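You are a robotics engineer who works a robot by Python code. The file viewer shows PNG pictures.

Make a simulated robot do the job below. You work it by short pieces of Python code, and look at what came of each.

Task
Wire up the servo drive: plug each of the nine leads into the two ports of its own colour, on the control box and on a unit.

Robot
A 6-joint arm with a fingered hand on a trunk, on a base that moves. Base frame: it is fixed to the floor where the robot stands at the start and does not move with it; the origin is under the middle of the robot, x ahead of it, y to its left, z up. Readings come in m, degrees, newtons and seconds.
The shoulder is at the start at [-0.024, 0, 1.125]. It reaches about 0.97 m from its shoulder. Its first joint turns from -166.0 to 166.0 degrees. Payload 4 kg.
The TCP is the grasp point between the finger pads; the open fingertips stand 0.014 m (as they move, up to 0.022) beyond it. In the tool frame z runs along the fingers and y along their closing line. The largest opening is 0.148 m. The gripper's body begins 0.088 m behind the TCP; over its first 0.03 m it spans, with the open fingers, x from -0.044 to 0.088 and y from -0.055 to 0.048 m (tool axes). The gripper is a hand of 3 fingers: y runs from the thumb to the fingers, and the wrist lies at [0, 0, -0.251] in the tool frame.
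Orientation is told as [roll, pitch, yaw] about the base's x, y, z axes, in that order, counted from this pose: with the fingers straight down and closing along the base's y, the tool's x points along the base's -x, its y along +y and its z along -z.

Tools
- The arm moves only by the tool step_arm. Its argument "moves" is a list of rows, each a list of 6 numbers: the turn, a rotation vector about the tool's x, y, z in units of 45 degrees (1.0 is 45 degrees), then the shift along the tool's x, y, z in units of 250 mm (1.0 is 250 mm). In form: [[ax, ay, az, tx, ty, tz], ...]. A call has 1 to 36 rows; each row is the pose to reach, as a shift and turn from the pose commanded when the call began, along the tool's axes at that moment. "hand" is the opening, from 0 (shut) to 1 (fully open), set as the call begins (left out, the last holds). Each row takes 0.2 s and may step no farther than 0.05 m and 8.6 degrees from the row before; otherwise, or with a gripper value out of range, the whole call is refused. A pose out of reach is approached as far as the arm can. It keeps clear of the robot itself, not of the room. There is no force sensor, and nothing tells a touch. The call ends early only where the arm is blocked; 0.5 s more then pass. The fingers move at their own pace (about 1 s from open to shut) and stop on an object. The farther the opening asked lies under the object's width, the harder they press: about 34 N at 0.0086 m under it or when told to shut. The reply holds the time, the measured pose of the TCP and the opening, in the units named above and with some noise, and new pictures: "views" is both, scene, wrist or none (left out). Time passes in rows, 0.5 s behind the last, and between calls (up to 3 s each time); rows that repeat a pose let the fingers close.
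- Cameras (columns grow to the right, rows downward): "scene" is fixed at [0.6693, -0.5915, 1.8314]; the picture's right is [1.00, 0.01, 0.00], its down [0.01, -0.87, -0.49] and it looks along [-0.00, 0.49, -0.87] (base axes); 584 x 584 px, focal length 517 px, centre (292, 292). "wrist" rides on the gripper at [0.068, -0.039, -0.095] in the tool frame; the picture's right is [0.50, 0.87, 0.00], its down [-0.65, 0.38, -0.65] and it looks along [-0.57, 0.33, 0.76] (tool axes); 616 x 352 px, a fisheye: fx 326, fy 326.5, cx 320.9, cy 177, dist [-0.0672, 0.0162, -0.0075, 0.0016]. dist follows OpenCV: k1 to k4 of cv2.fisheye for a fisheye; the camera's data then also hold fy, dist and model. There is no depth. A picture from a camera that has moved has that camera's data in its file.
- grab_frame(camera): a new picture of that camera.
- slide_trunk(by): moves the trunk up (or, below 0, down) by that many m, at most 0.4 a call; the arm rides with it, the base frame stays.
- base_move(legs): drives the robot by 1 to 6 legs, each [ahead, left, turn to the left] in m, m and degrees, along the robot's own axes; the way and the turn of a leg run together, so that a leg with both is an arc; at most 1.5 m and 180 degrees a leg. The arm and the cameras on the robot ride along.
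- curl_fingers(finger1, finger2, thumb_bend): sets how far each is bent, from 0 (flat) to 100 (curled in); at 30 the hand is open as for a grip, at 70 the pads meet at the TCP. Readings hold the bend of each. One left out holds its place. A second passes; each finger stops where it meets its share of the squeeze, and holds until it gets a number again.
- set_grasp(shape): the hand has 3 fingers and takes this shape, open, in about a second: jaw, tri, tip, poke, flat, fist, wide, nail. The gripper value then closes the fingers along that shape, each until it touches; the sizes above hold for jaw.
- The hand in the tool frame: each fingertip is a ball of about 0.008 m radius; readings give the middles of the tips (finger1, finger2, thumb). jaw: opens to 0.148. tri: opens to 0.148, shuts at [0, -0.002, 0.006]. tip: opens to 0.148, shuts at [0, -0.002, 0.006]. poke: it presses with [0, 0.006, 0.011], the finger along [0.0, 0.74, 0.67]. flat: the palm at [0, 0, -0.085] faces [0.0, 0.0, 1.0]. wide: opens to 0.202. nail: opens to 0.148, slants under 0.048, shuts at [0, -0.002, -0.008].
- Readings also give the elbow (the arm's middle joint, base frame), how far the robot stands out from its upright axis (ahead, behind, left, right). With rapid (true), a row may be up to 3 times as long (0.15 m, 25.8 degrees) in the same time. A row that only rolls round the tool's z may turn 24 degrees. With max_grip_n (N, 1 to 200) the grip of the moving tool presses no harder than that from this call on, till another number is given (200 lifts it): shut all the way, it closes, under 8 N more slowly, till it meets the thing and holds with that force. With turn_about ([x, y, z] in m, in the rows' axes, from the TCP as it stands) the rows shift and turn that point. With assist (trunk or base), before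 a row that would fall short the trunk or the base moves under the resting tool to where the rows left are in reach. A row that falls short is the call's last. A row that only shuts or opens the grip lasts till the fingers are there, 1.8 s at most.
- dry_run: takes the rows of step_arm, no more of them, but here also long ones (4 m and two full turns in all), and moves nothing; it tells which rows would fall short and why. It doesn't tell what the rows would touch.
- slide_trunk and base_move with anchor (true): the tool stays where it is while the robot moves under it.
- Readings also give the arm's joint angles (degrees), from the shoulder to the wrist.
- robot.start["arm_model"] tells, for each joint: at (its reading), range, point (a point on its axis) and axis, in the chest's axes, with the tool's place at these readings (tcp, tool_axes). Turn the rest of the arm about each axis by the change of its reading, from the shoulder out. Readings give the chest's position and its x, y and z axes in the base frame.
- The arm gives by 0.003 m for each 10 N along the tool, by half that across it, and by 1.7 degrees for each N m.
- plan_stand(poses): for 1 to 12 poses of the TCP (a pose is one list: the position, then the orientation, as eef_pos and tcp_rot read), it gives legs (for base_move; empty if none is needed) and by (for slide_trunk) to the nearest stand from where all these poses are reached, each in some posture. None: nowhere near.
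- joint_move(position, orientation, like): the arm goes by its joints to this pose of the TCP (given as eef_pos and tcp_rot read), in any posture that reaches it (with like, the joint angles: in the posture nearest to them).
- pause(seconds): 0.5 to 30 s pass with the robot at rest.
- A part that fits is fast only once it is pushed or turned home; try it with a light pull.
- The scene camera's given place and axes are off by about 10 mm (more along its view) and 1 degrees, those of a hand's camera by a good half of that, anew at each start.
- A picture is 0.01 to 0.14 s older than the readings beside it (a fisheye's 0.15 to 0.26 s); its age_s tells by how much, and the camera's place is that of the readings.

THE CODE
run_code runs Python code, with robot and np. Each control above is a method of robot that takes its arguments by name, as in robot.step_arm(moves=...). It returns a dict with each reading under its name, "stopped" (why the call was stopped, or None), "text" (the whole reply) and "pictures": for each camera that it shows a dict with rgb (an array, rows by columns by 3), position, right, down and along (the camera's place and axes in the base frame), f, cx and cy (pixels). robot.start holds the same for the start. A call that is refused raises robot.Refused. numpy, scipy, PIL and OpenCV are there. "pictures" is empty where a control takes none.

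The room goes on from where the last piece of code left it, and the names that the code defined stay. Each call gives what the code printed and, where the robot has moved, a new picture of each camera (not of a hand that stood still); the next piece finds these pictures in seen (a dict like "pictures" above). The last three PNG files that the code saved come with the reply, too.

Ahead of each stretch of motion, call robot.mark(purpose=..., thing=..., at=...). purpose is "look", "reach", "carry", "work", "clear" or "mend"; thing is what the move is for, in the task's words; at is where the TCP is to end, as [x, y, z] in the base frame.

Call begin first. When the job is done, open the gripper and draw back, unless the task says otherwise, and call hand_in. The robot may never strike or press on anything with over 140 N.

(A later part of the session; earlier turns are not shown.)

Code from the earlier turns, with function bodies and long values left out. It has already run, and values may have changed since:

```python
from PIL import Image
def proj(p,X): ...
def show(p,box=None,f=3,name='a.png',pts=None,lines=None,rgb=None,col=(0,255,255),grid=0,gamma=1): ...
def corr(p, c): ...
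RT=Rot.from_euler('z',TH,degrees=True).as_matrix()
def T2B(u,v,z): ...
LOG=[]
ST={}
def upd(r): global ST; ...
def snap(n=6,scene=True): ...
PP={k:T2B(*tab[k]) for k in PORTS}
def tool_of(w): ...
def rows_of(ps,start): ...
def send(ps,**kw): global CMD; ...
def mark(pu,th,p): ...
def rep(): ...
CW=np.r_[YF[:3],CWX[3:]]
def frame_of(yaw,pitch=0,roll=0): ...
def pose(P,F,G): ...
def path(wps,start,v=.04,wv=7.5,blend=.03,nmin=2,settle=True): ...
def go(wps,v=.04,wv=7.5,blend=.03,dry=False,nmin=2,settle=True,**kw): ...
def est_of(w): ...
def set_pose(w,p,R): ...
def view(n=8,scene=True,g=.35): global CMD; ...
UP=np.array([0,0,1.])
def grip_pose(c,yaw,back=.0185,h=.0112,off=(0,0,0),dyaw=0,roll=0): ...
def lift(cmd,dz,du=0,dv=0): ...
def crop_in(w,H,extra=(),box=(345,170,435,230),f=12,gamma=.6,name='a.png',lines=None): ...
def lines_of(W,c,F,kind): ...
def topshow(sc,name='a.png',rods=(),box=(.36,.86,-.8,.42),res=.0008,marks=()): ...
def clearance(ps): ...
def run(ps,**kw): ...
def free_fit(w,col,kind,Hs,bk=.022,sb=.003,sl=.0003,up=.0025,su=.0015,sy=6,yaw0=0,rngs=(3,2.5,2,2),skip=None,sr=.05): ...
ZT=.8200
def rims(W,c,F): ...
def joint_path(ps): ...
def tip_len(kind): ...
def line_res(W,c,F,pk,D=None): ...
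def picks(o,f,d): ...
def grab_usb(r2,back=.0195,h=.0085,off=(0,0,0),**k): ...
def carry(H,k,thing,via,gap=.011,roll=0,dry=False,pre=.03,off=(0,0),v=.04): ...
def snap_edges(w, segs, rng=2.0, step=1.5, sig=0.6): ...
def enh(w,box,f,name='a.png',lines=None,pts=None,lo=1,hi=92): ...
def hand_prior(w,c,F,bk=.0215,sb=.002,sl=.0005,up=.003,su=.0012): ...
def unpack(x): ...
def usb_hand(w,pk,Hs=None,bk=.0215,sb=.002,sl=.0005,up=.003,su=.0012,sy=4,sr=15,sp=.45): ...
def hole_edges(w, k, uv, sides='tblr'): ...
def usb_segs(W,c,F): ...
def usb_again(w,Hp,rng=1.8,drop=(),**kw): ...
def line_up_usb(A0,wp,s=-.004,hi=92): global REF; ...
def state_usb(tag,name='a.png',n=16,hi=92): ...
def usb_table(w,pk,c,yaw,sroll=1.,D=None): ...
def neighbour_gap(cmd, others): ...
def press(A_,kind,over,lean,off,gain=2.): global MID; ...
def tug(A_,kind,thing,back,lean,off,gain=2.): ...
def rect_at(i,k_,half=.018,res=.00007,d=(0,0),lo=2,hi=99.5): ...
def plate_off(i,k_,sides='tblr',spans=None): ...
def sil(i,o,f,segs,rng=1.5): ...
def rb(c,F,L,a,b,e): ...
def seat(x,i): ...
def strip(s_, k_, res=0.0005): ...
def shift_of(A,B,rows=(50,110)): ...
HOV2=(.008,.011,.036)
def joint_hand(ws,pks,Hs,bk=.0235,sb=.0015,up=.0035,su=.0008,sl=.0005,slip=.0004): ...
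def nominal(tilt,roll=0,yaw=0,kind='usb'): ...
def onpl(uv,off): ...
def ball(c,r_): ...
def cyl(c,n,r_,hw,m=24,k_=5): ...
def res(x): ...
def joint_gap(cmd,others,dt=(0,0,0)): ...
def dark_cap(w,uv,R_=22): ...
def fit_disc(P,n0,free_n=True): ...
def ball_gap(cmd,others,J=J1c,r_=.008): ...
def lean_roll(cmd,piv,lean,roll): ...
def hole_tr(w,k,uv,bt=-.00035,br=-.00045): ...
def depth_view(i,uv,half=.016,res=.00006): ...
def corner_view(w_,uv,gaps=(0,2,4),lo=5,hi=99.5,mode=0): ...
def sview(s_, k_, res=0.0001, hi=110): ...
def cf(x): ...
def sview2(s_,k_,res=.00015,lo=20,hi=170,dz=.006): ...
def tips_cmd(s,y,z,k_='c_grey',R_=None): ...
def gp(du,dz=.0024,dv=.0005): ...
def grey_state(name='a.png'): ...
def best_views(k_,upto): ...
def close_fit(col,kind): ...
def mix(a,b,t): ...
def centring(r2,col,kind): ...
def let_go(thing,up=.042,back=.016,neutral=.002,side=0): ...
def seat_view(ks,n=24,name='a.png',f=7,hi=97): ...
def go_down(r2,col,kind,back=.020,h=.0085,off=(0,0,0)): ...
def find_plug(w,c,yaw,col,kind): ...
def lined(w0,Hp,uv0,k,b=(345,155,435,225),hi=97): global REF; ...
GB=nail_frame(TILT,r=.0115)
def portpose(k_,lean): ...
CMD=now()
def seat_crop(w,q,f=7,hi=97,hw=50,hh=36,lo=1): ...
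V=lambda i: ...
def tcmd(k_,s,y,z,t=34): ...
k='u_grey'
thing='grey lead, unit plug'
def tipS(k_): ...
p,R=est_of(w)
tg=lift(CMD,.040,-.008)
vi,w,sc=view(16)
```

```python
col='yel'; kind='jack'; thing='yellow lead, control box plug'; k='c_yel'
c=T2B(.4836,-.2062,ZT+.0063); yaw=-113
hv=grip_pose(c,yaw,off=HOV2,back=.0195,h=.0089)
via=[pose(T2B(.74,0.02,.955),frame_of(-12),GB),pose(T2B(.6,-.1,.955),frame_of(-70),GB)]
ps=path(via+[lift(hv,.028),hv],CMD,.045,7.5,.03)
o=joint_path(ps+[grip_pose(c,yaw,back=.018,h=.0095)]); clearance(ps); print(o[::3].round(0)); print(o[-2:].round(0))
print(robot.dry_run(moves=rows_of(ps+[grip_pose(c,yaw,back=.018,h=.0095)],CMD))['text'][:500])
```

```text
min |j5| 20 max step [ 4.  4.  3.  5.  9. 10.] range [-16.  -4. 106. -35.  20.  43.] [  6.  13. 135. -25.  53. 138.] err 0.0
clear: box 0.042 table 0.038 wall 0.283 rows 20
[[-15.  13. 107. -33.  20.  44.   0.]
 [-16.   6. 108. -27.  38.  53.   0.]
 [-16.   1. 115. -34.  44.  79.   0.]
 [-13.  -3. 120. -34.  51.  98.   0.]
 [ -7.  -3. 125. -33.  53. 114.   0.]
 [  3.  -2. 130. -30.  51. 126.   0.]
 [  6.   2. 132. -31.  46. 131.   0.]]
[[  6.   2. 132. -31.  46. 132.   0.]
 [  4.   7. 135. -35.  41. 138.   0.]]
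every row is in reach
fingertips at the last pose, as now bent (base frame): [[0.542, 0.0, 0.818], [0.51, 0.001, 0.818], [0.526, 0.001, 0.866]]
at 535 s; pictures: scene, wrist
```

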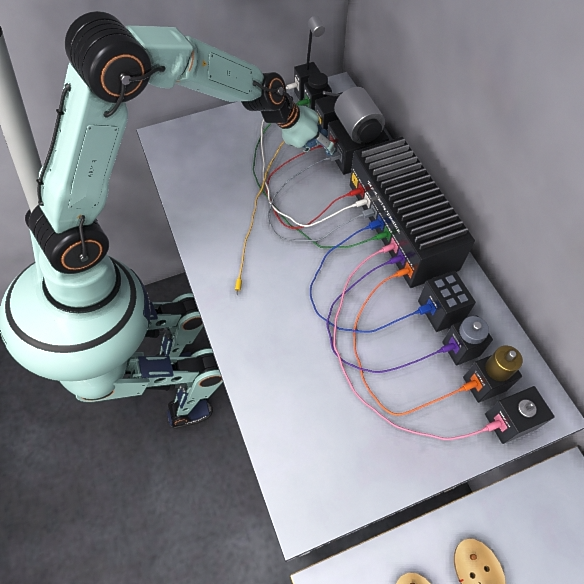

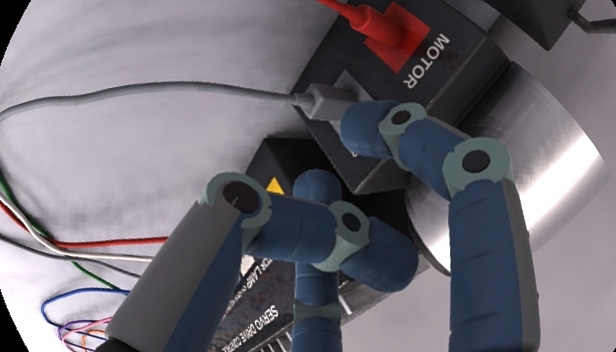

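```python
print(ST)
for L_ in LOG[-45:]: print(L_.get('time'),L_.get('bend'),L_.get('fingertips'),L_.get('grasp'),L_.get('shape'))
```

```text
{'stopped': None, 'clock': 535.2, 'eef_pos': [0.7185, 0.3308, 0.9079], 'tcp_rot': [34.2, 0.1, -67.9], 'finger_gap': 0.0356, 'shape': 'fingers', 'bend': [64.0, 64.0, 100.0], 'fingertips': [[0.0163, 0.0101, 0.0055], [-0.0163, 0.0101, 0.0065], [-0.0005, 0.0291, -0.0379]], 'joint angles': [-14.4, 13.7, 0.0, 107.8, -37.0, 17.1, 46.1], 'elbow': [0.3675, 0.1079, 1.3184], "joints allow a turn about the tool's z of": [130.0, -220.0], 'trunk travel left (down, up)': [-0.145, 0.172], 'robot x, y, heading': [0.2423, 0.0199, 22.2], 'stands out': [0.587, 0.316, 0.349, 0.26], 'chest position': [0.1756, -0.0061, 1.0012], 'chest axes': [[0.9081, 0.3692, -0.1977], [-0.3767, 0.9264, 0.0], [0.1831, 0.0744, 0.9803]]}
None [77.0, 74.0, 100.0] [[0.0082, 0.0001, -0.0148], [-0.0085, 0.0062, -0.0088], [-0.0002, 0.0281, -0.0382]] None fingers
None [76.0, 76.0, 100.0] [[0.0097, 0.0011, -0.013], [-0.0071, -0.0015, -0.0116], [-0.0002, 0.0281, -0.0382]] None fingers
None [76.0, 78.0, 100.0] [[0.0094, -0.0031, -0.0142], [-0.0042, -0.0037, -0.0118], [0.0006, 0.0285, -0.0391]] None fingers
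None [76.0, 78.0, 100.0] [[0.0094, -0.0031, -0.0142], [-0.0047, -0.0047, -0.0107], [0.0006, 0.0285, -0.0391]] None fingers
None [76.0, 78.0, 100.0] [[0.0094, -0.0031, -0.0142], [-0.0047, -0.0047, -0.0107], [0.0006, 0.0285, -0.0391]] None fingers
None [69.0, 69.0, 58.0] [[0.0169, 0.0094, -0.0084], [-0.0167, 0.0098, -0.0077], [0.0003, -0.0186, -0.0073]] None nail
None [69.0, 69.0, 100.0] [[0.0169, 0.0094, -0.0084], [-0.0167, 0.0098, -0.0077], [0.0004, 0.0268, -0.0388]] None fingers
None [69.0, 69.0, 100.0] [[0.0169, 0.0094, -0.0084], [-0.0167, 0.0098, -0.0077], [-0.0003, 0.0287, -0.0401]] None fingers
None [69.0, 69.0, 100.0] [[0.0169, 0.0094, -0.0084], [-0.0167, 0.0098, -0.0077], [0.0, 0.0277, -0.0389]] None fingers
None [76.0, 76.0, 100.0] [[0.0089, -0.001, -0.0121], [-0.0065, 0.0008, -0.011], [0.0, 0.0277, -0.0389]] None fingers
None [76.0, 76.0, 100.0] [[0.0089, -0.001, -0.0121], [-0.0065, 0.0008, -0.011], [-0.0008, 0.0281, -0.0418]] None fingers
None [76.0, 76.0, 100.0] [[0.0089, -0.001, -0.0121], [-0.0073, 0.0012, -0.0111], [-0.0008, 0.0281, -0.0418]] None fingers
None [76.0, 76.0, 100.0] [[0.0089, -0.001, -0.0121], [-0.0073, 0.0012, -0.0111], [0.0008, 0.0277, -0.0401]] None fingers
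None [76.0, 76.0, 100.0] [[0.0089, -0.001, -0.0121], [-0.0078, -0.0001, -0.0108], [0.0003, 0.0283, -0.0417]] None fingers
None [78.0, 77.0, 100.0] [[0.0077, -0.0049, -0.0149], [-0.008, -0.0041, -0.0138], [-0.0007, 0.0283, -0.0391]] None fingers
None [76.0, 76.0, 100.0] [[0.0076, 0.0001, -0.012], [-0.0064, 0.0016, -0.0101], [0.0002, 0.0283, -0.0374]] None fingers
None [70.0, 69.0, 58.0] [[0.0159, 0.0088, -0.0081], [-0.0163, 0.0104, -0.0083], [-0.0001, -0.0192, -0.0081]] None nail
None [70.0, 69.0, 58.0] [[0.0159, 0.0088, -0.0081], [-0.0163, 0.0104, -0.0083], [-0.0001, -0.0192, -0.0081]] None nail
None [70.0, 69.0, 58.0] [[0.0159, 0.0088, -0.0081], [-0.0163, 0.0104, -0.0083], [-0.0001, -0.0192, -0.0081]] None nail
None [70.0, 69.0, 58.0] [[0.0159, 0.0088, -0.0081], [-0.0163, 0.0104, -0.0083], [-0.0001, -0.0192, -0.0081]] None nail
None [70.0, 69.0, 100.0] [[0.0159, 0.0088, -0.0081], [-0.0163, 0.0104, -0.0083], [0.0001, 0.0262, -0.0364]] None fingers
None [70.0, 69.0, 100.0] [[0.0159, 0.0088, -0.0081], [-0.0163, 0.0104, -0.0083], [-0.0003, 0.0274, -0.0378]] None fingers
None [74.0, 76.0, 100.0] [[0.0075, 0.0044, -0.008], [-0.0077, 0.0001, -0.0128], [0.0001, 0.0279, -0.0404]] None fingers
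None [74.0, 76.0, 100.0] [[0.0083, 0.0036, -0.0093], [-0.008, -0.0012, -0.0125], [0.0001, 0.0279, -0.0404]] None fingers
None [74.0, 75.0, 100.0] [[0.0069, 0.0035, -0.0062], [-0.0088, -0.0005, -0.0114], [0.0001, 0.0279, -0.0404]] None fingers
None [74.0, 75.0, 100.0] [[0.0072, 0.0023, -0.0069], [-0.0089, -0.0012, -0.0106], [0.0001, 0.0279, -0.0404]] None fingers
None [70.0, 70.0, 57.0] [[0.0169, 0.0092, -0.0078], [-0.0161, 0.0099, -0.0076], [0.0002, -0.0197, -0.0086]] None nail
None [70.0, 70.0, 94.0] [[0.0169, 0.0092, -0.0078], [-0.0161, 0.0099, -0.0076], [-0.0003, 0.0225, -0.0352]] None fingers
None [70.0, 70.0, 100.0] [[0.0169, 0.0092, -0.0078], [-0.0161, 0.0099, -0.0076], [-0.0001, 0.028, -0.0403]] None fingers
None [70.0, 70.0, 100.0] [[0.0169, 0.0092, -0.0078], [-0.0161, 0.0099, -0.0076], [0.0002, 0.028, -0.0413]] None fingers
None [76.0, 77.0, 100.0] [[0.0092, 0.0019, -0.0147], [-0.0077, 0.0021, -0.015], [-0.0003, 0.0279, -0.0395]] None fingers
None [77.0, 77.0, 100.0] [[0.0092, 0.0019, -0.0147], [-0.0077, 0.0021, -0.015], [-0.0003, 0.0279, -0.0395]] None fingers
None [77.0, 77.0, 100.0] [[0.0092, 0.0019, -0.0147], [-0.0077, 0.0021, -0.015], [-0.0003, 0.0279, -0.0395]] None fingers
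None [77.0, 77.0, 100.0] [[0.0093, 0.0017, -0.0163], [-0.0081, 0.0005, -0.0162], [-0.0003, 0.0279, -0.0395]] None fingers
None [78.0, 79.0, 100.0] [[0.0086, -0.0027, -0.0176], [-0.0073, -0.0024, -0.0179], [-0.0003, 0.0279, -0.0395]] None fingers
None [76.0, 77.0, 100.0] [[0.0093, 0.0011, -0.0153], [-0.0083, 0.0025, -0.0149], [-0.0003, 0.0279, -0.0395]] None fingers
None [69.0, 69.0, 58.0] [[0.0171, 0.01, -0.0079], [-0.0172, 0.0091, -0.0088], [0.0004, -0.0191, -0.008]] None nail
None [69.0, 69.0, 58.0] [[0.0171, 0.01, -0.0079], [-0.0172, 0.0091, -0.0088], [0.0004, -0.0191, -0.008]] None nail
None [66.0, 66.0, 100.0] [[0.0135, 0.0072, 0.0065], [-0.0141, 0.0074, 0.0058], [-0.0004, 0.0273, -0.0371]] None fingers
None [65.0, 65.0, 100.0] [[0.0148, 0.0092, 0.006], [-0.0148, 0.0092, 0.0058], [0.0005, 0.0277, -0.0382]] None fingers
None [70.0, 70.0, 100.0] [[0.0079, 0.003, 0.0067], [-0.0075, 0.0032, 0.0061], [-0.0006, 0.0287, -0.0401]] None fingers
None [70.0, 70.0, 100.0] [[0.0082, 0.002, 0.006], [-0.0093, 0.0014, 0.0064], [0.0002, 0.0281, -0.0379]] None fingers
None [68.0, 68.0, 100.0] [[0.0081, 0.0071, 0.0067], [-0.0086, 0.0063, 0.0074], [0.0002, 0.0281, -0.0379]] None fingers
None [64.0, 64.0, 100.0] [[0.0155, 0.0084, 0.0059], [-0.0163, 0.0101, 0.0065], [-0.0005, 0.0291, -0.0379]] None fingers
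None [64.0, 64.0, 100.0] [[0.0163, 0.0101, 0.0055], [-0.0163, 0.0101, 0.0065], [-0.0005, 0.0291, -0.0379]] None fingers
at 535 s; pictures: none, as the robot has not moved
```

```python
mark('reach',thing,grip_pose(c,yaw,back=.018,h=.0095)[0])
run(ps,hand=.15,max_grip_n=21)
upd(robot.curl_fingers(thumb_bend=100)); rep()
vi,w,sc=view(16); r2=find_plug(w,c,yaw,col,kind)
```

```text
tcp(T) [ 0.4979 -0.1987  0.8546] err mm [-1.2 -0.8 -1.1] deg [-0.11 -0.02  0.13] q [5.4, 2.4, 0.0, 132.7, -31.4, 45.7, 132.1] bend [70.0, 70.0, 97.0] tips [[0.0162, 0.0088, -0.0081], [-0.0161, 0.0088, -0.0085], [0.0, 0.025, -0.0368]]
[ 0.4841 -0.2101  0.8262] -116.6 104 0.36
at 541 s; pictures: scene, wrist, a.png
```

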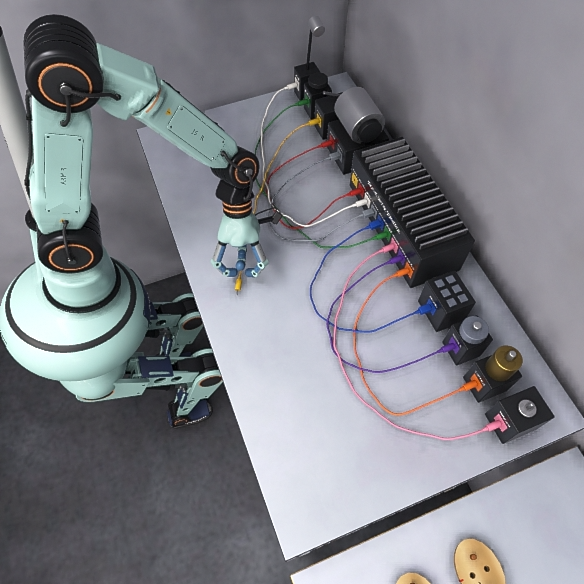

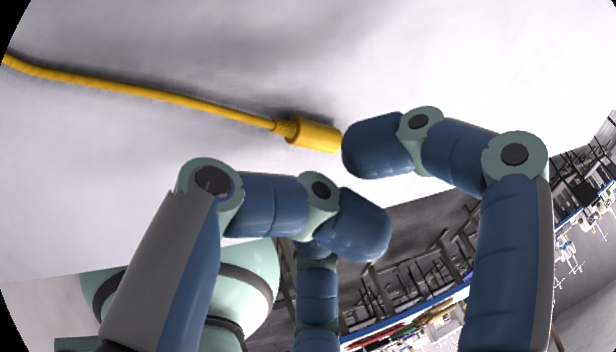

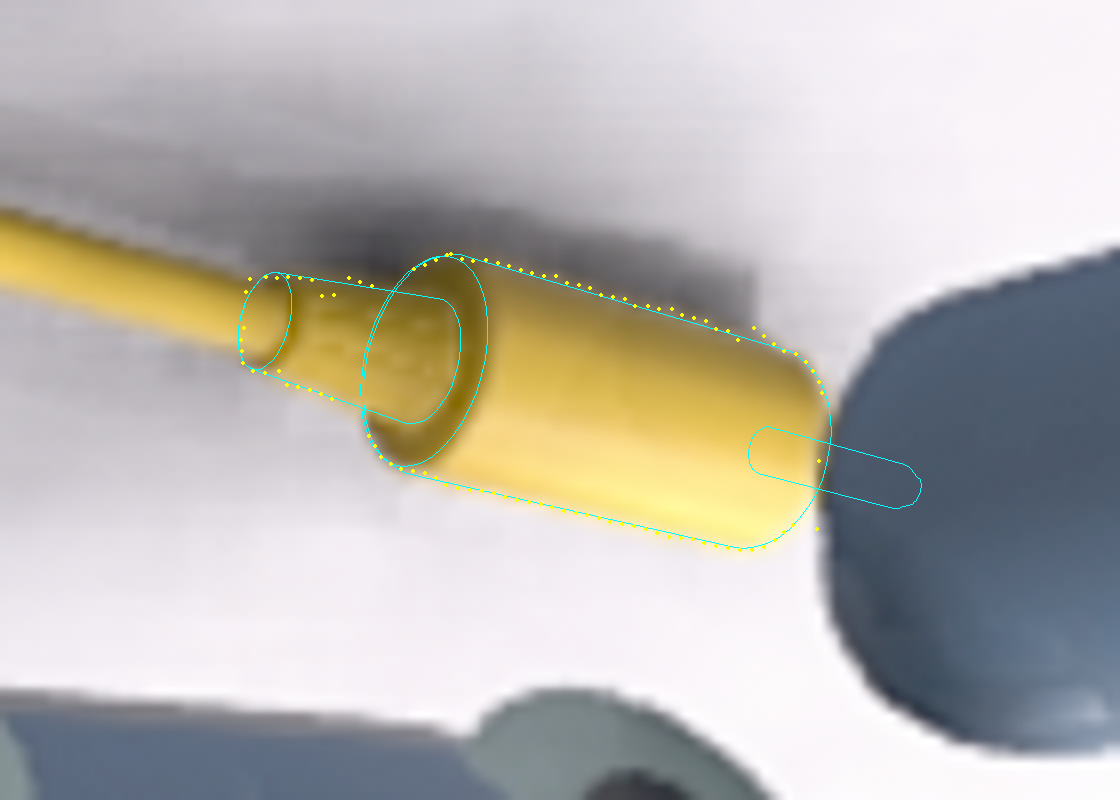

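```python
mark('reach',thing,grip_pose(r2['c'],r2['yaw'],back=.018,h=.0095)[0])
w=go_down(r2,col,kind,back=.018,h=.0095)
```

```text
tcp(T) [ 0.4925 -0.1916  0.8207] err mm [-0.5  0.3  0.2] deg [ 0.17 -0.05  0.08] q [4.9, 7.2, 0.0, 133.8, -32.7, 41.6, 138.9] bend [70.0, 70.0, 100.0] tips [[0.0162, 0.0088, -0.0081], [-0.0161, 0.0088, -0.0085], [0.0001, 0.0276, -0.04]]
boot rel. contact point [-1.   0.3 -4. ]
at 543 s; pictures: scene, wrist, a.png
```

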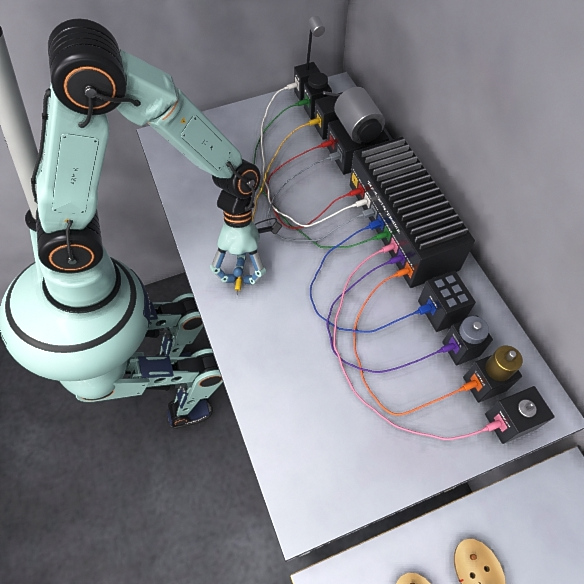

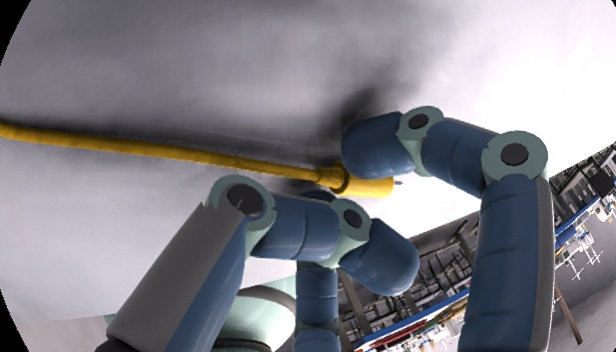

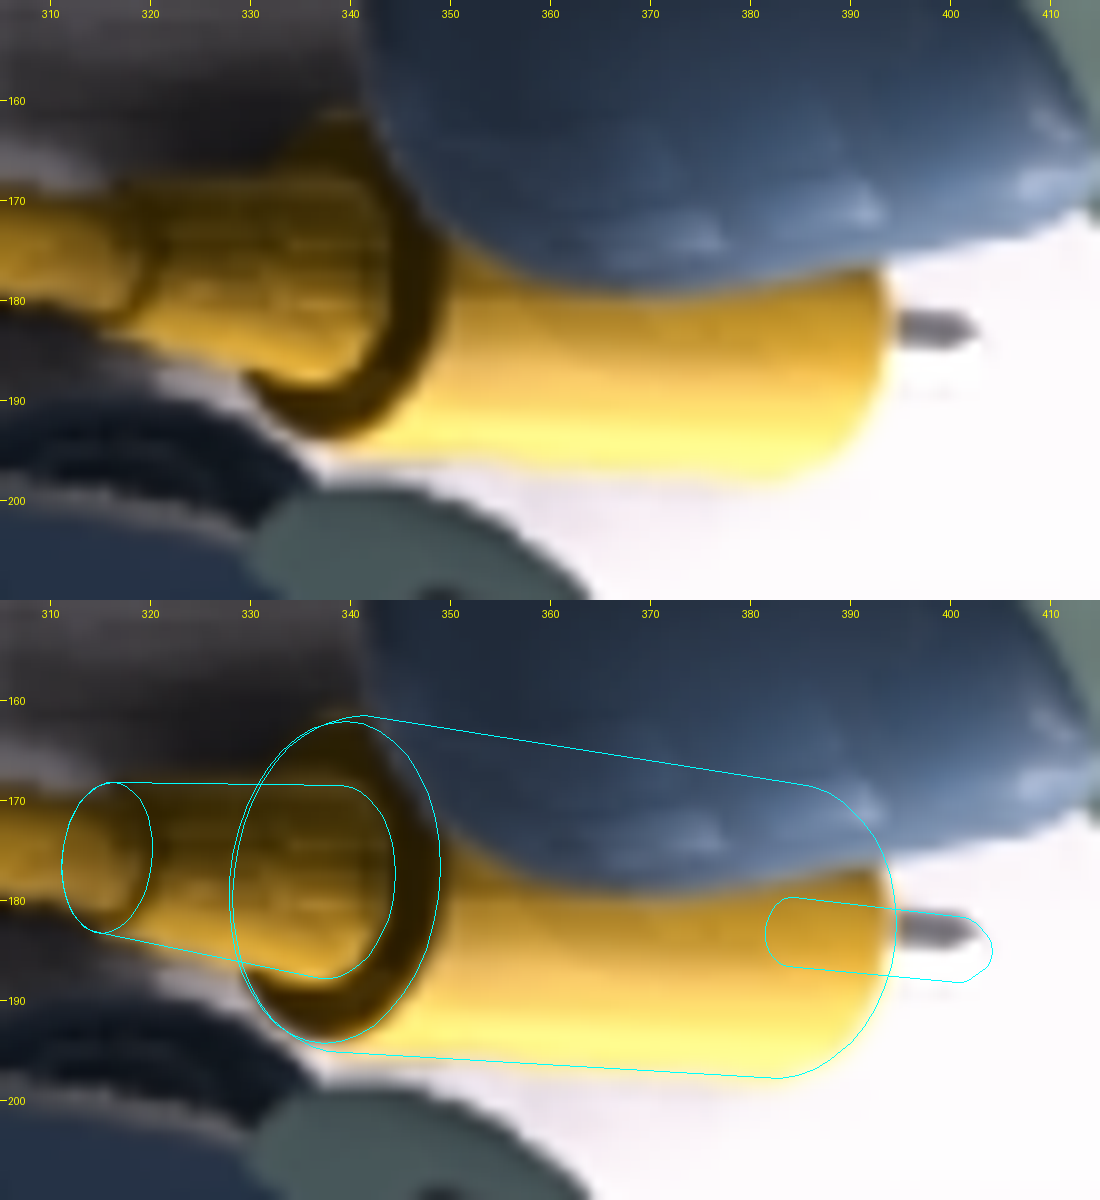

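```python
Hg,wg=close_fit(col,kind)
```

```text
tcp(T) [ 0.4924 -0.1915  0.8207] err mm [-0.5  0.3  0.3] deg [ 0.17 -0.06  0.08] q [4.9, 7.2, 0.0, 133.8, -32.6, 41.6, 138.9] bend [74.0, 75.0, 100.0] tips [[0.0108, 0.0023, -0.0109], [-0.0105, 0.003, -0.0118], [0.0001, 0.0276, -0.04]]
free tip [-0.2 40.9 18.5] px [394.  175.3] c rel. tips [22.2 -0.1 -0.8] yaw -0.3 tilt 37.1 roll 0.0 rms 0.54 n 29 world [ 0.4838 -0.2087  0.8263] [-116.8  -13.4   -0. ]
at 544 s; pictures: scene, wrist, a.png
```

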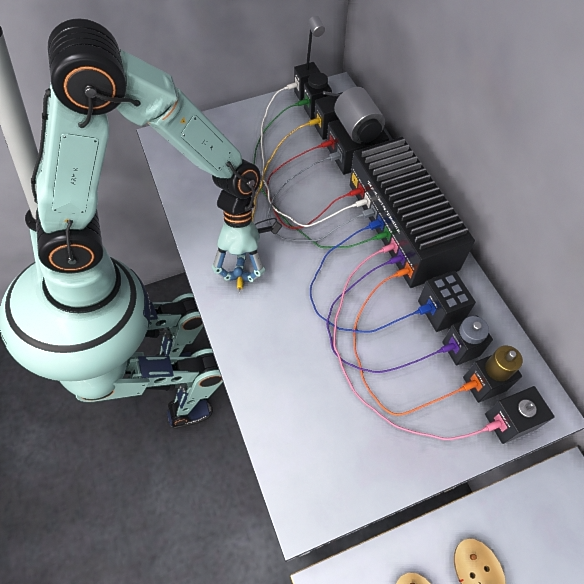

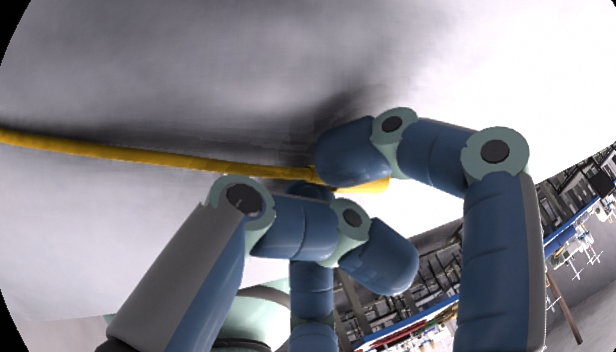

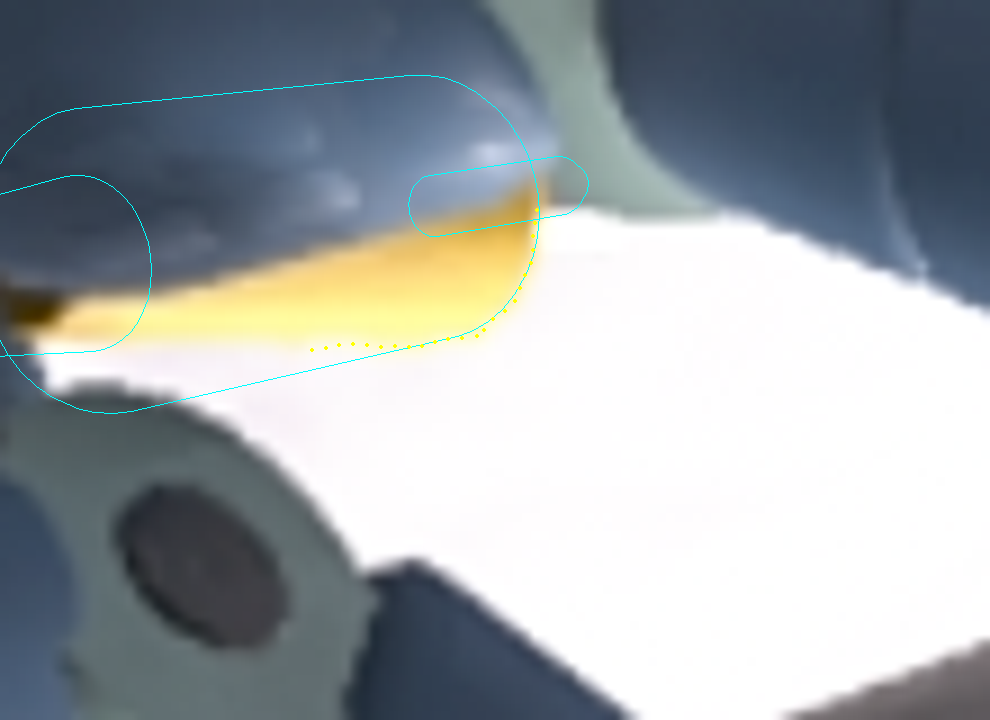

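```python
g_=robot.grab_frame(camera='wrist'); print({a:b for a,b in g_.items() if a not in('pictures',)})
vi,w,sc=view(24,True,None); W=corr(w,CW)
b=(280,140,410,215); rgb=np.clip(w['f32']*1.0,0,255).astype(np.uint8)
Image.fromarray(np.vstack([np.array(show(w,b,9,None,rgb=rgb,grid=10,gamma=.7)),np.array(show(w,b,9,None,rgb=rgb,lines=lines_of(W,r2['c'],r2['F'],kind)+rims(W,r2['c'],r2['F']),grid=10))])).save('a.png')
show(sc,(205,250,275,305),14,'b.png',rgb=np.clip(sc['f32'],0,255).astype(np.uint8))
```

```text
{'stopped': None, 'text': 'taken', 'taken': ''}
at 544 s; pictures: a.png, b.png
```

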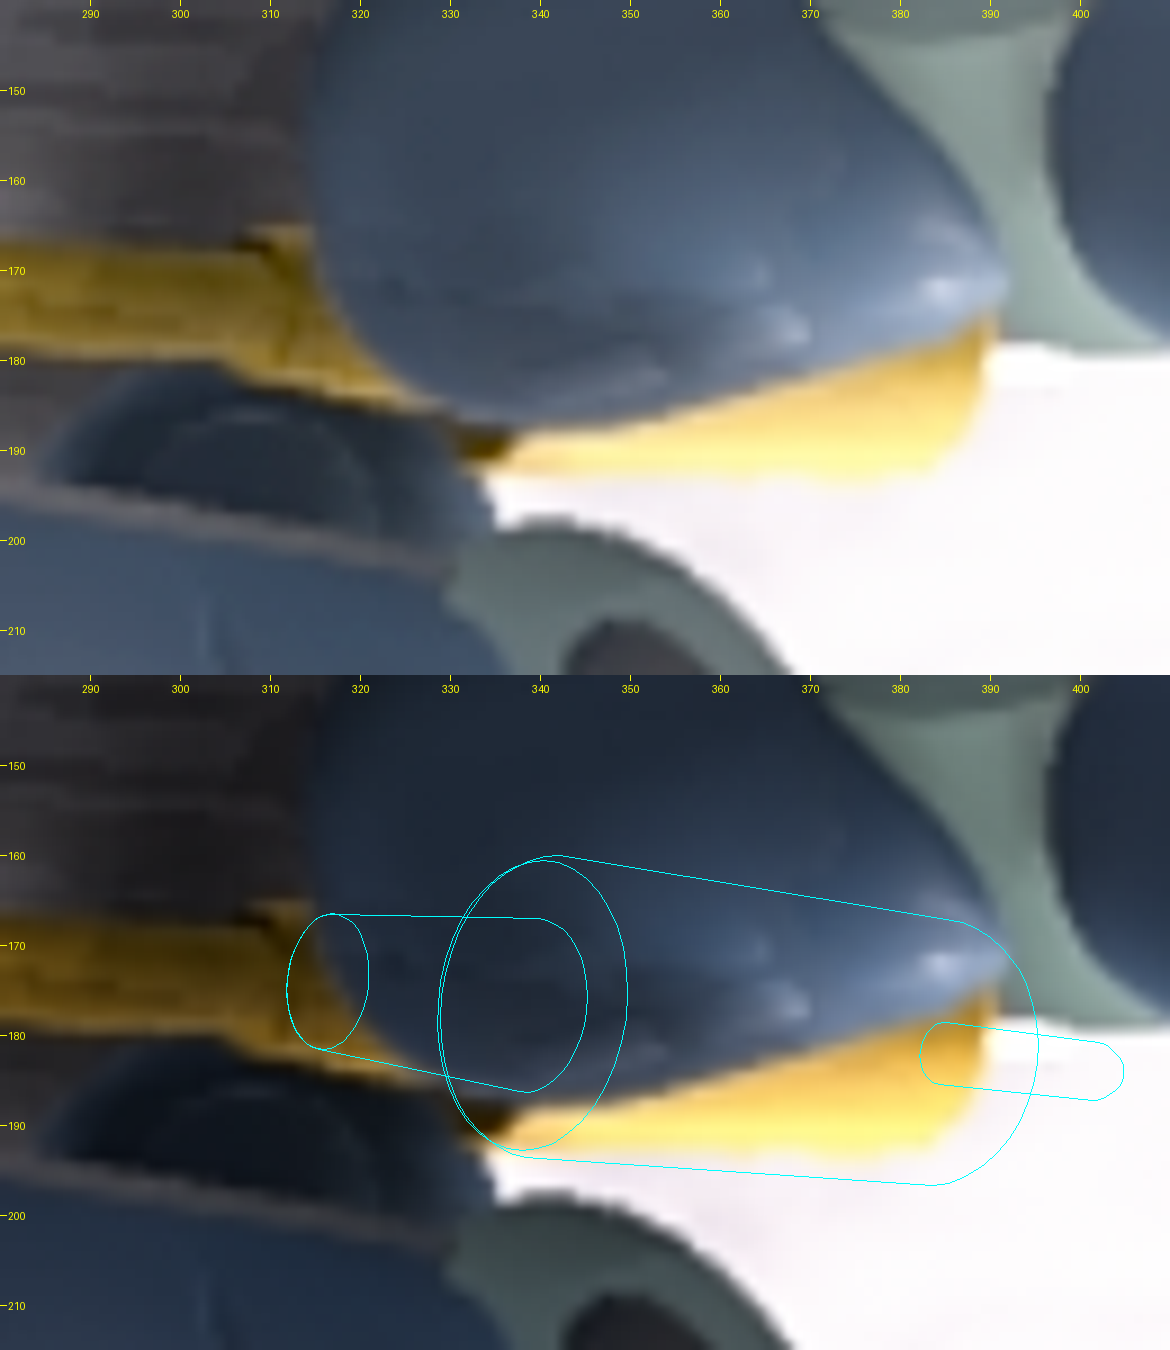

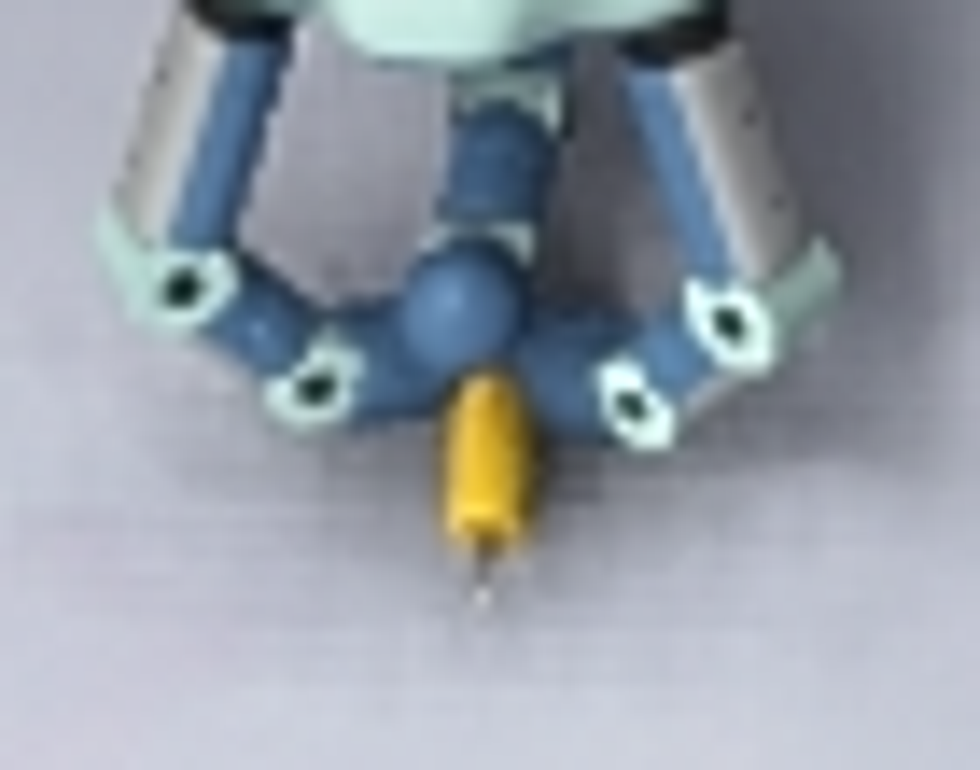

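```python
Hg,wg=close_fit(col,kind)
```

```text
tcp(T) [ 0.4929 -0.1906  0.8222] err mm [-0.1  1.3  1.7] deg [ 0.17 -0.2   0.06] q [4.8, 7.0, 0.0, 133.8, -32.5, 41.8, 138.8] bend [74.0, 74.0, 100.0] tips [[0.0082, 0.0017, -0.0067], [-0.0076, 0.0021, -0.0067], [0.0, 0.0282, -0.0414]]
free tip [ 0.3 46.5 12.1] px [406.3 188.5] c rel. tips [21.8  0.1 -4.6] yaw -0.0 tilt 17.5 roll 0.0 rms 0.33 n 38 world [ 0.4837 -0.2098  0.8269] [-1.165e+02  6.200e+00  1.000e-01]
at 545 s; pictures: scene, wrist, a.png
```

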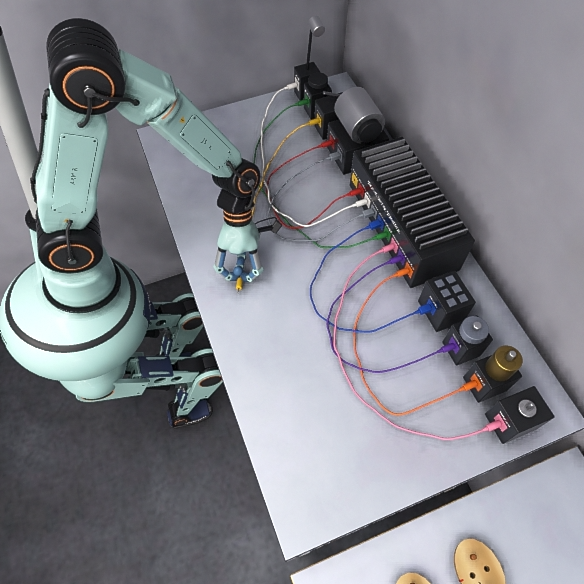

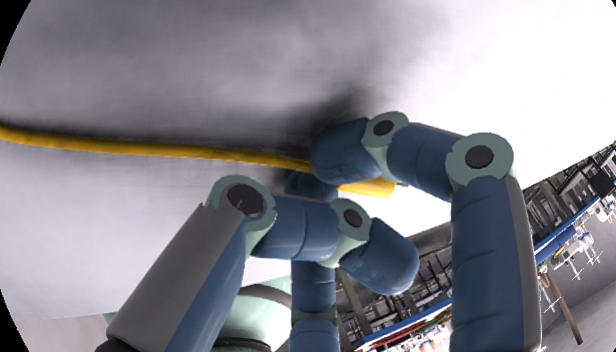

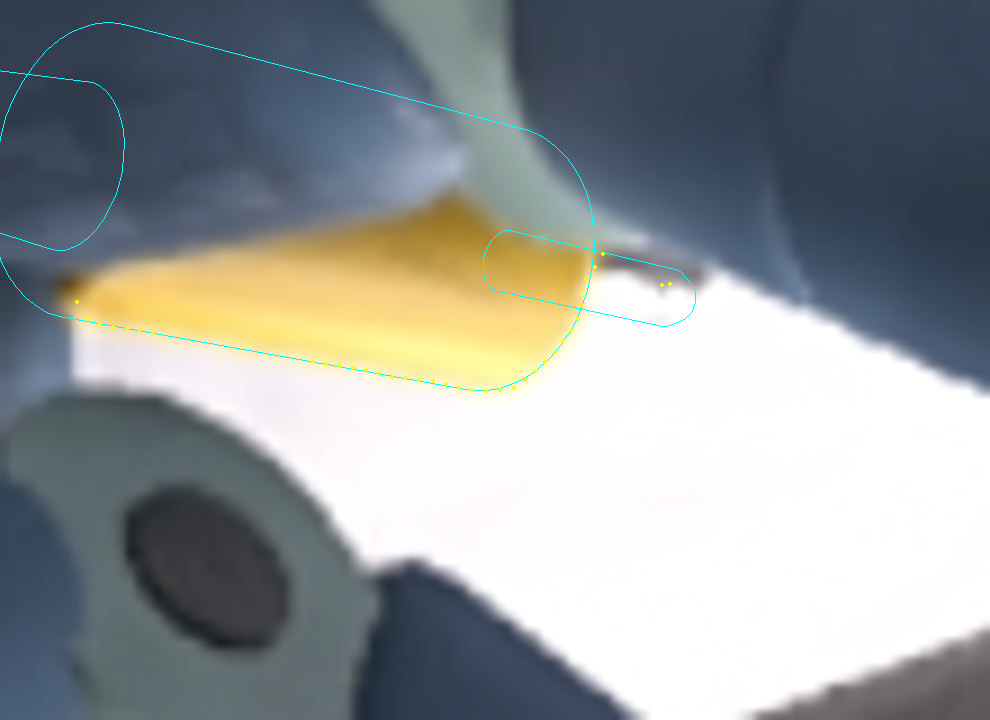

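```python
mark('carry',thing,PP[k]-RT[:,0]*.02)
go([lift(CMD,.014)],v=.008,nmin=3); rep()
vi,w,sc=view(16,True,None); mid=np.array(ST['fingertips'][:2]).mean(0)
H1=free_fit(w,col,kind,Hg,bk=.0218,sb=.002,sy=1.5,rngs=(6,4,2.5,2,2))
crop_in(w,H1,box=(330,155,440,235),f=9,gamma=.8,lines=lines_of(H1['W'],H1['c'],H1['F'],kind))
```

```text
tcp(T) [ 0.4938 -0.1898  0.8345] err mm [0.9 2.1 0. ] deg [ 0.17 -0.02  0.12] q [4.7, 5.3, 0.0, 133.3, -31.2, 43.7, 137.1] bend [73.0, 74.0, 100.0] tips [[0.0086, 0.002, -0.0067], [-0.0069, 0.0027, -0.0066], [-0.0001, 0.0286, -0.0401]]
free tip [ 1.8 47.2 11.9] px [409.5 187.4] c rel. tips [21.7  0.2 -6.7] yaw 0.9 tilt 14.5 roll 0.0 rms 0.32 n 53 world [ 0.4852 -0.2101  0.8383] [-1.155e+02  9.200e+00 -1.000e-01]
at 546 s; pictures: scene, wrist, a.png
```

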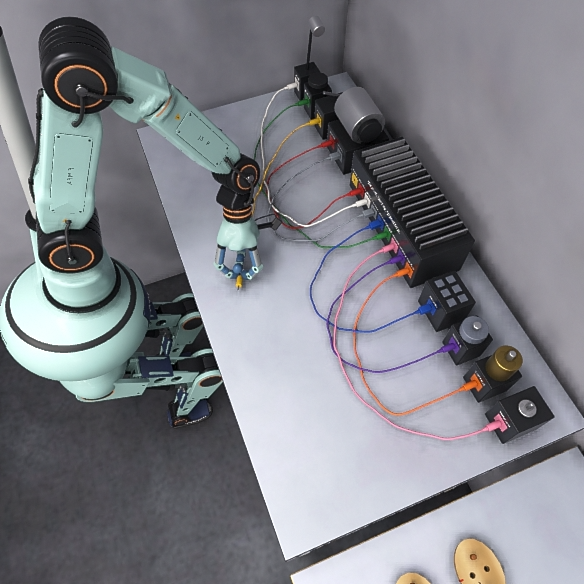

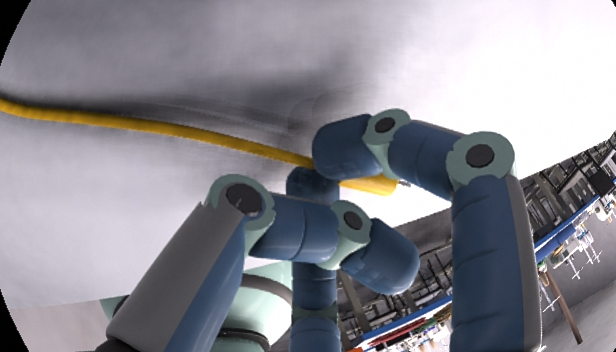

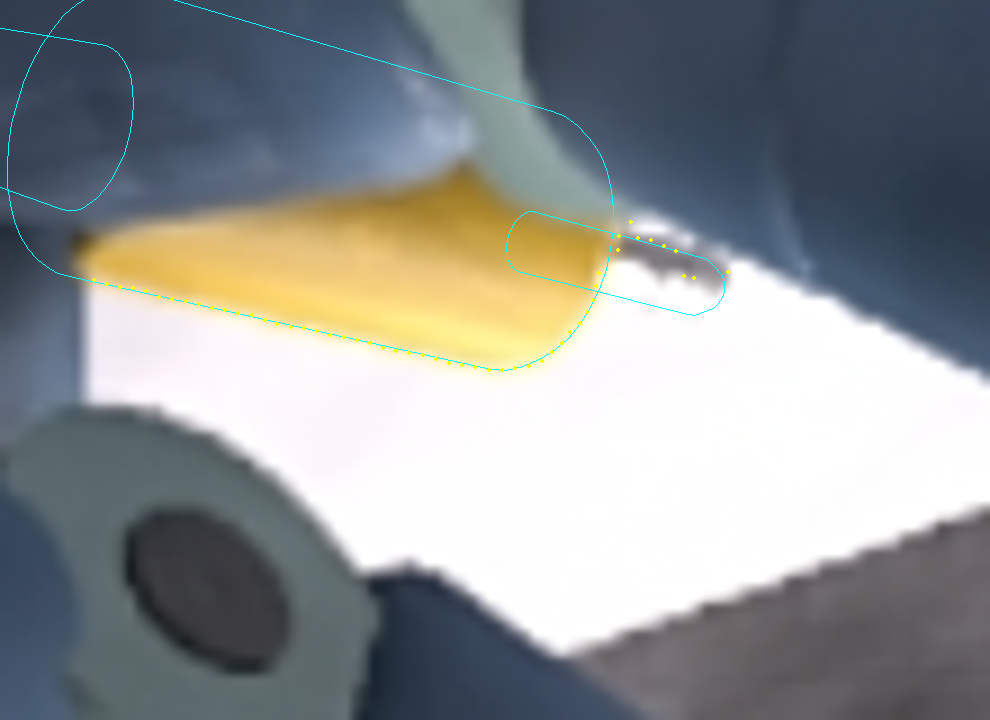

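```python
vi,w,sc=view(32,True,None); W=corr(w,CW); p,R=tool_of(w)
b=(260,120,420,215); rgb=np.clip(w['f32']*1.0,0,255).astype(np.uint8)
tips=np.array(ST['fingertips'][:2]); a_=np.linspace(0,2*np.pi,40)
def ballring(W,X,r):
    d=X-W['position']; d/=np.linalg.norm(d); e1=np.cross(d,UP); e1/=np.linalg.norm(e1); e2=np.cross(d,e1); return proj(W,X+r*(np.outer(np.cos(a_),e1)+np.outer(np.sin(a_),e2)))
Ls=lines_of(W,p+R@H1['ct'],R@H1['Ft'],kind)+[ballring(W,p+R@t,.008) for t in tips]
Image.fromarray(np.vstack([np.array(show(w,b,7,None,rgb=rgb,grid=10,gamma=.7)),np.array(show(w,b,7,None,rgb=rgb,lines=Ls,grid=10,gamma=.7))])).save('a.png')
show(sc,(205,250,275,305),14,'b.png',rgb=np.clip(sc['f32'],0,255).astype(np.uint8))
```

```text
at 546 s; pictures: a.png, b.png
```

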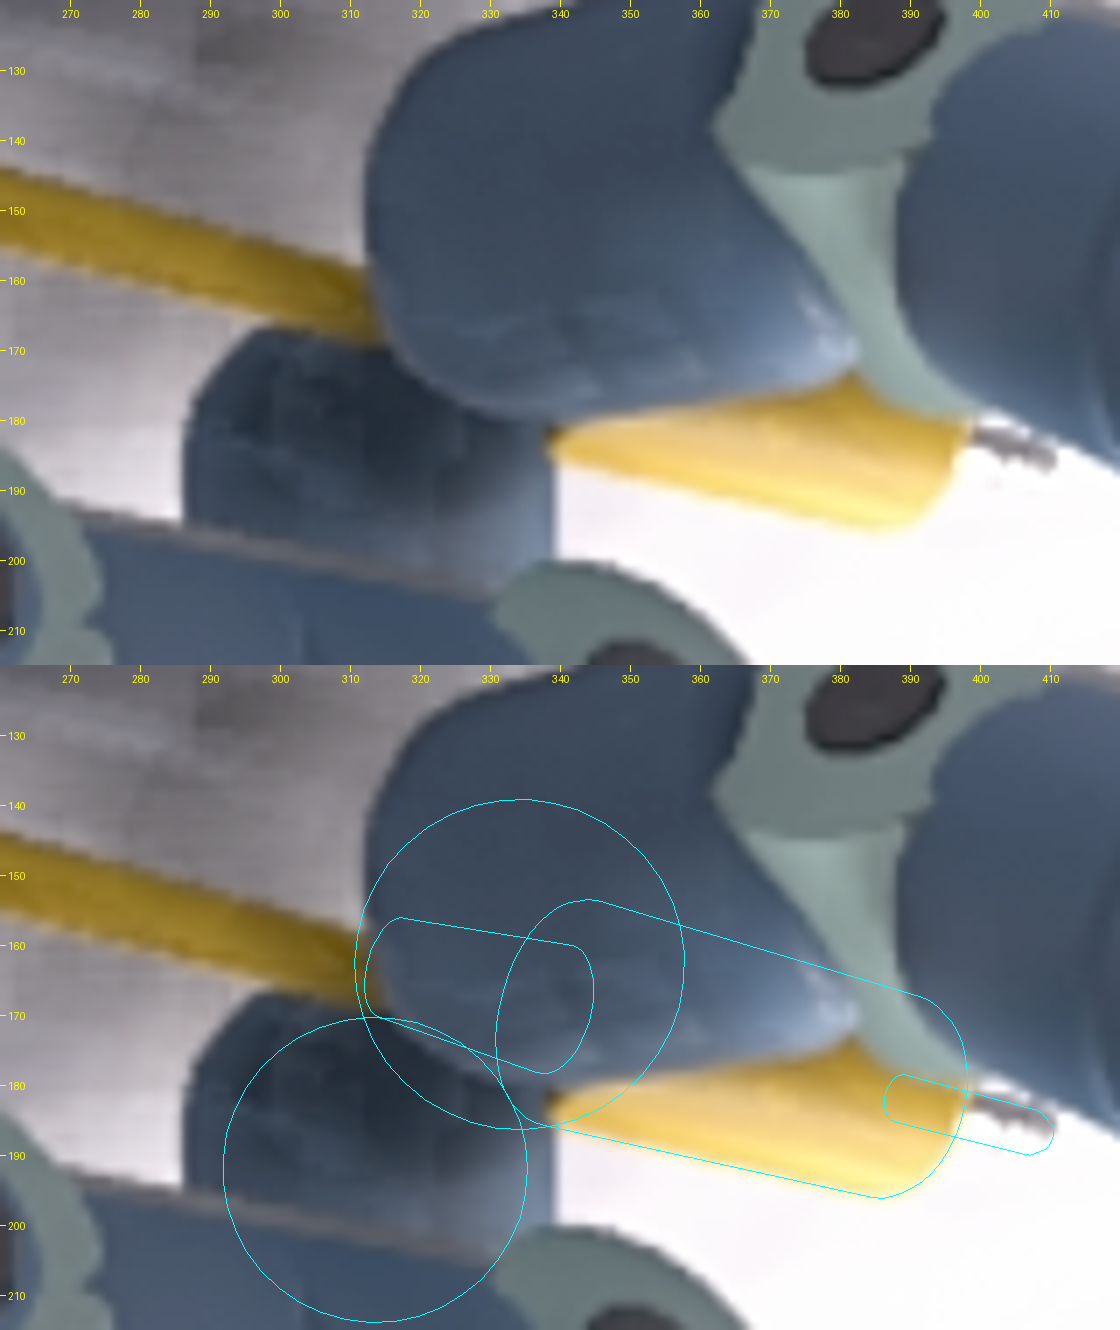

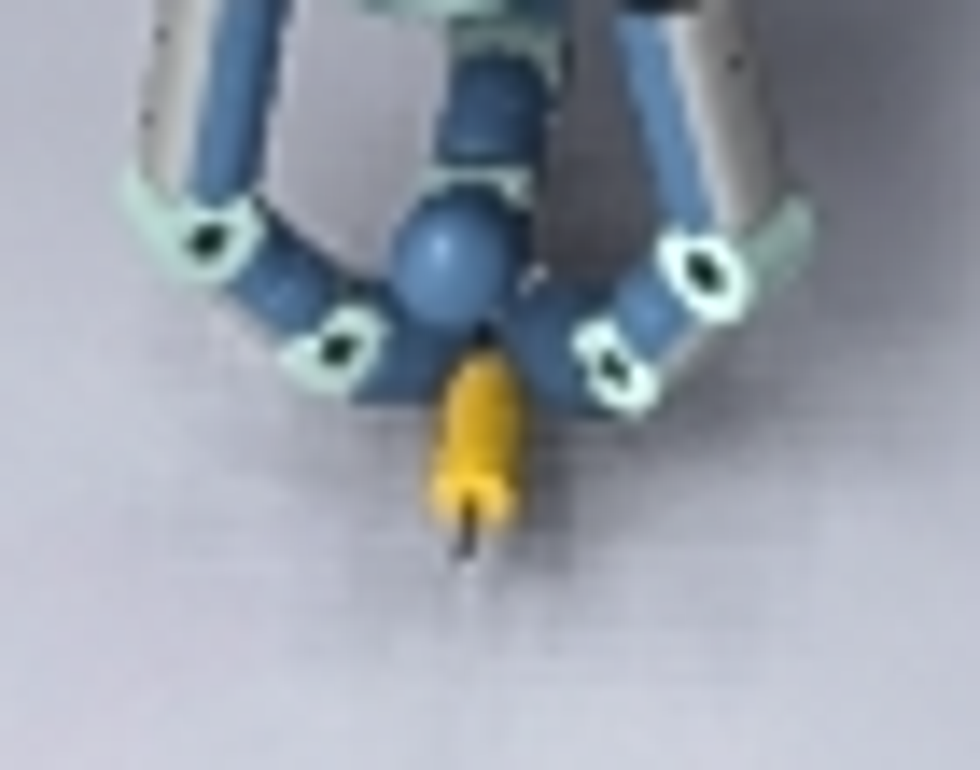

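```python
g0=lift(CMD,-.0125); mark('mend',thing,g0[0]); go([g0],v=.008,nmin=3)
F=frame_of(r2['yaw']); d=F@np.array([.002,.011,.036]); n0=CMD
ps=[(n0[0]+a*d[2]*UP+b*np.r_[d[:2],0],n0[1]) for a,b in((.03,0),(.21,0),(.55,.25),(.85,.7),(.98,.96),(1,1))]
send(ps,hand=.15,max_grip_n=21)
upd(robot.curl_fingers(thumb_bend=100)); rep()
vi,w,sc=view(16); r2=find_plug(w,r2['c']-F[:,0]*.003,r2['yaw'],col,kind)
```

```text
tcp(T) [ 0.503  -0.1982  0.8586] err mm [1.2 0.4 0.7] deg [ 0.22 -0.    0.11] q [6.0, 3.1, 0.0, 130.6, -29.0, 47.5, 132.6] bend [69.0, 70.0, 94.0] tips [[0.0169, 0.0104, -0.0072], [-0.017, 0.0092, -0.0079], [0.0002, 0.0229, -0.0343]]
[ 0.4945 -0.1947  0.8262] -116.6 147 0.44
at 550 s; pictures: scene, wrist, a.png
```

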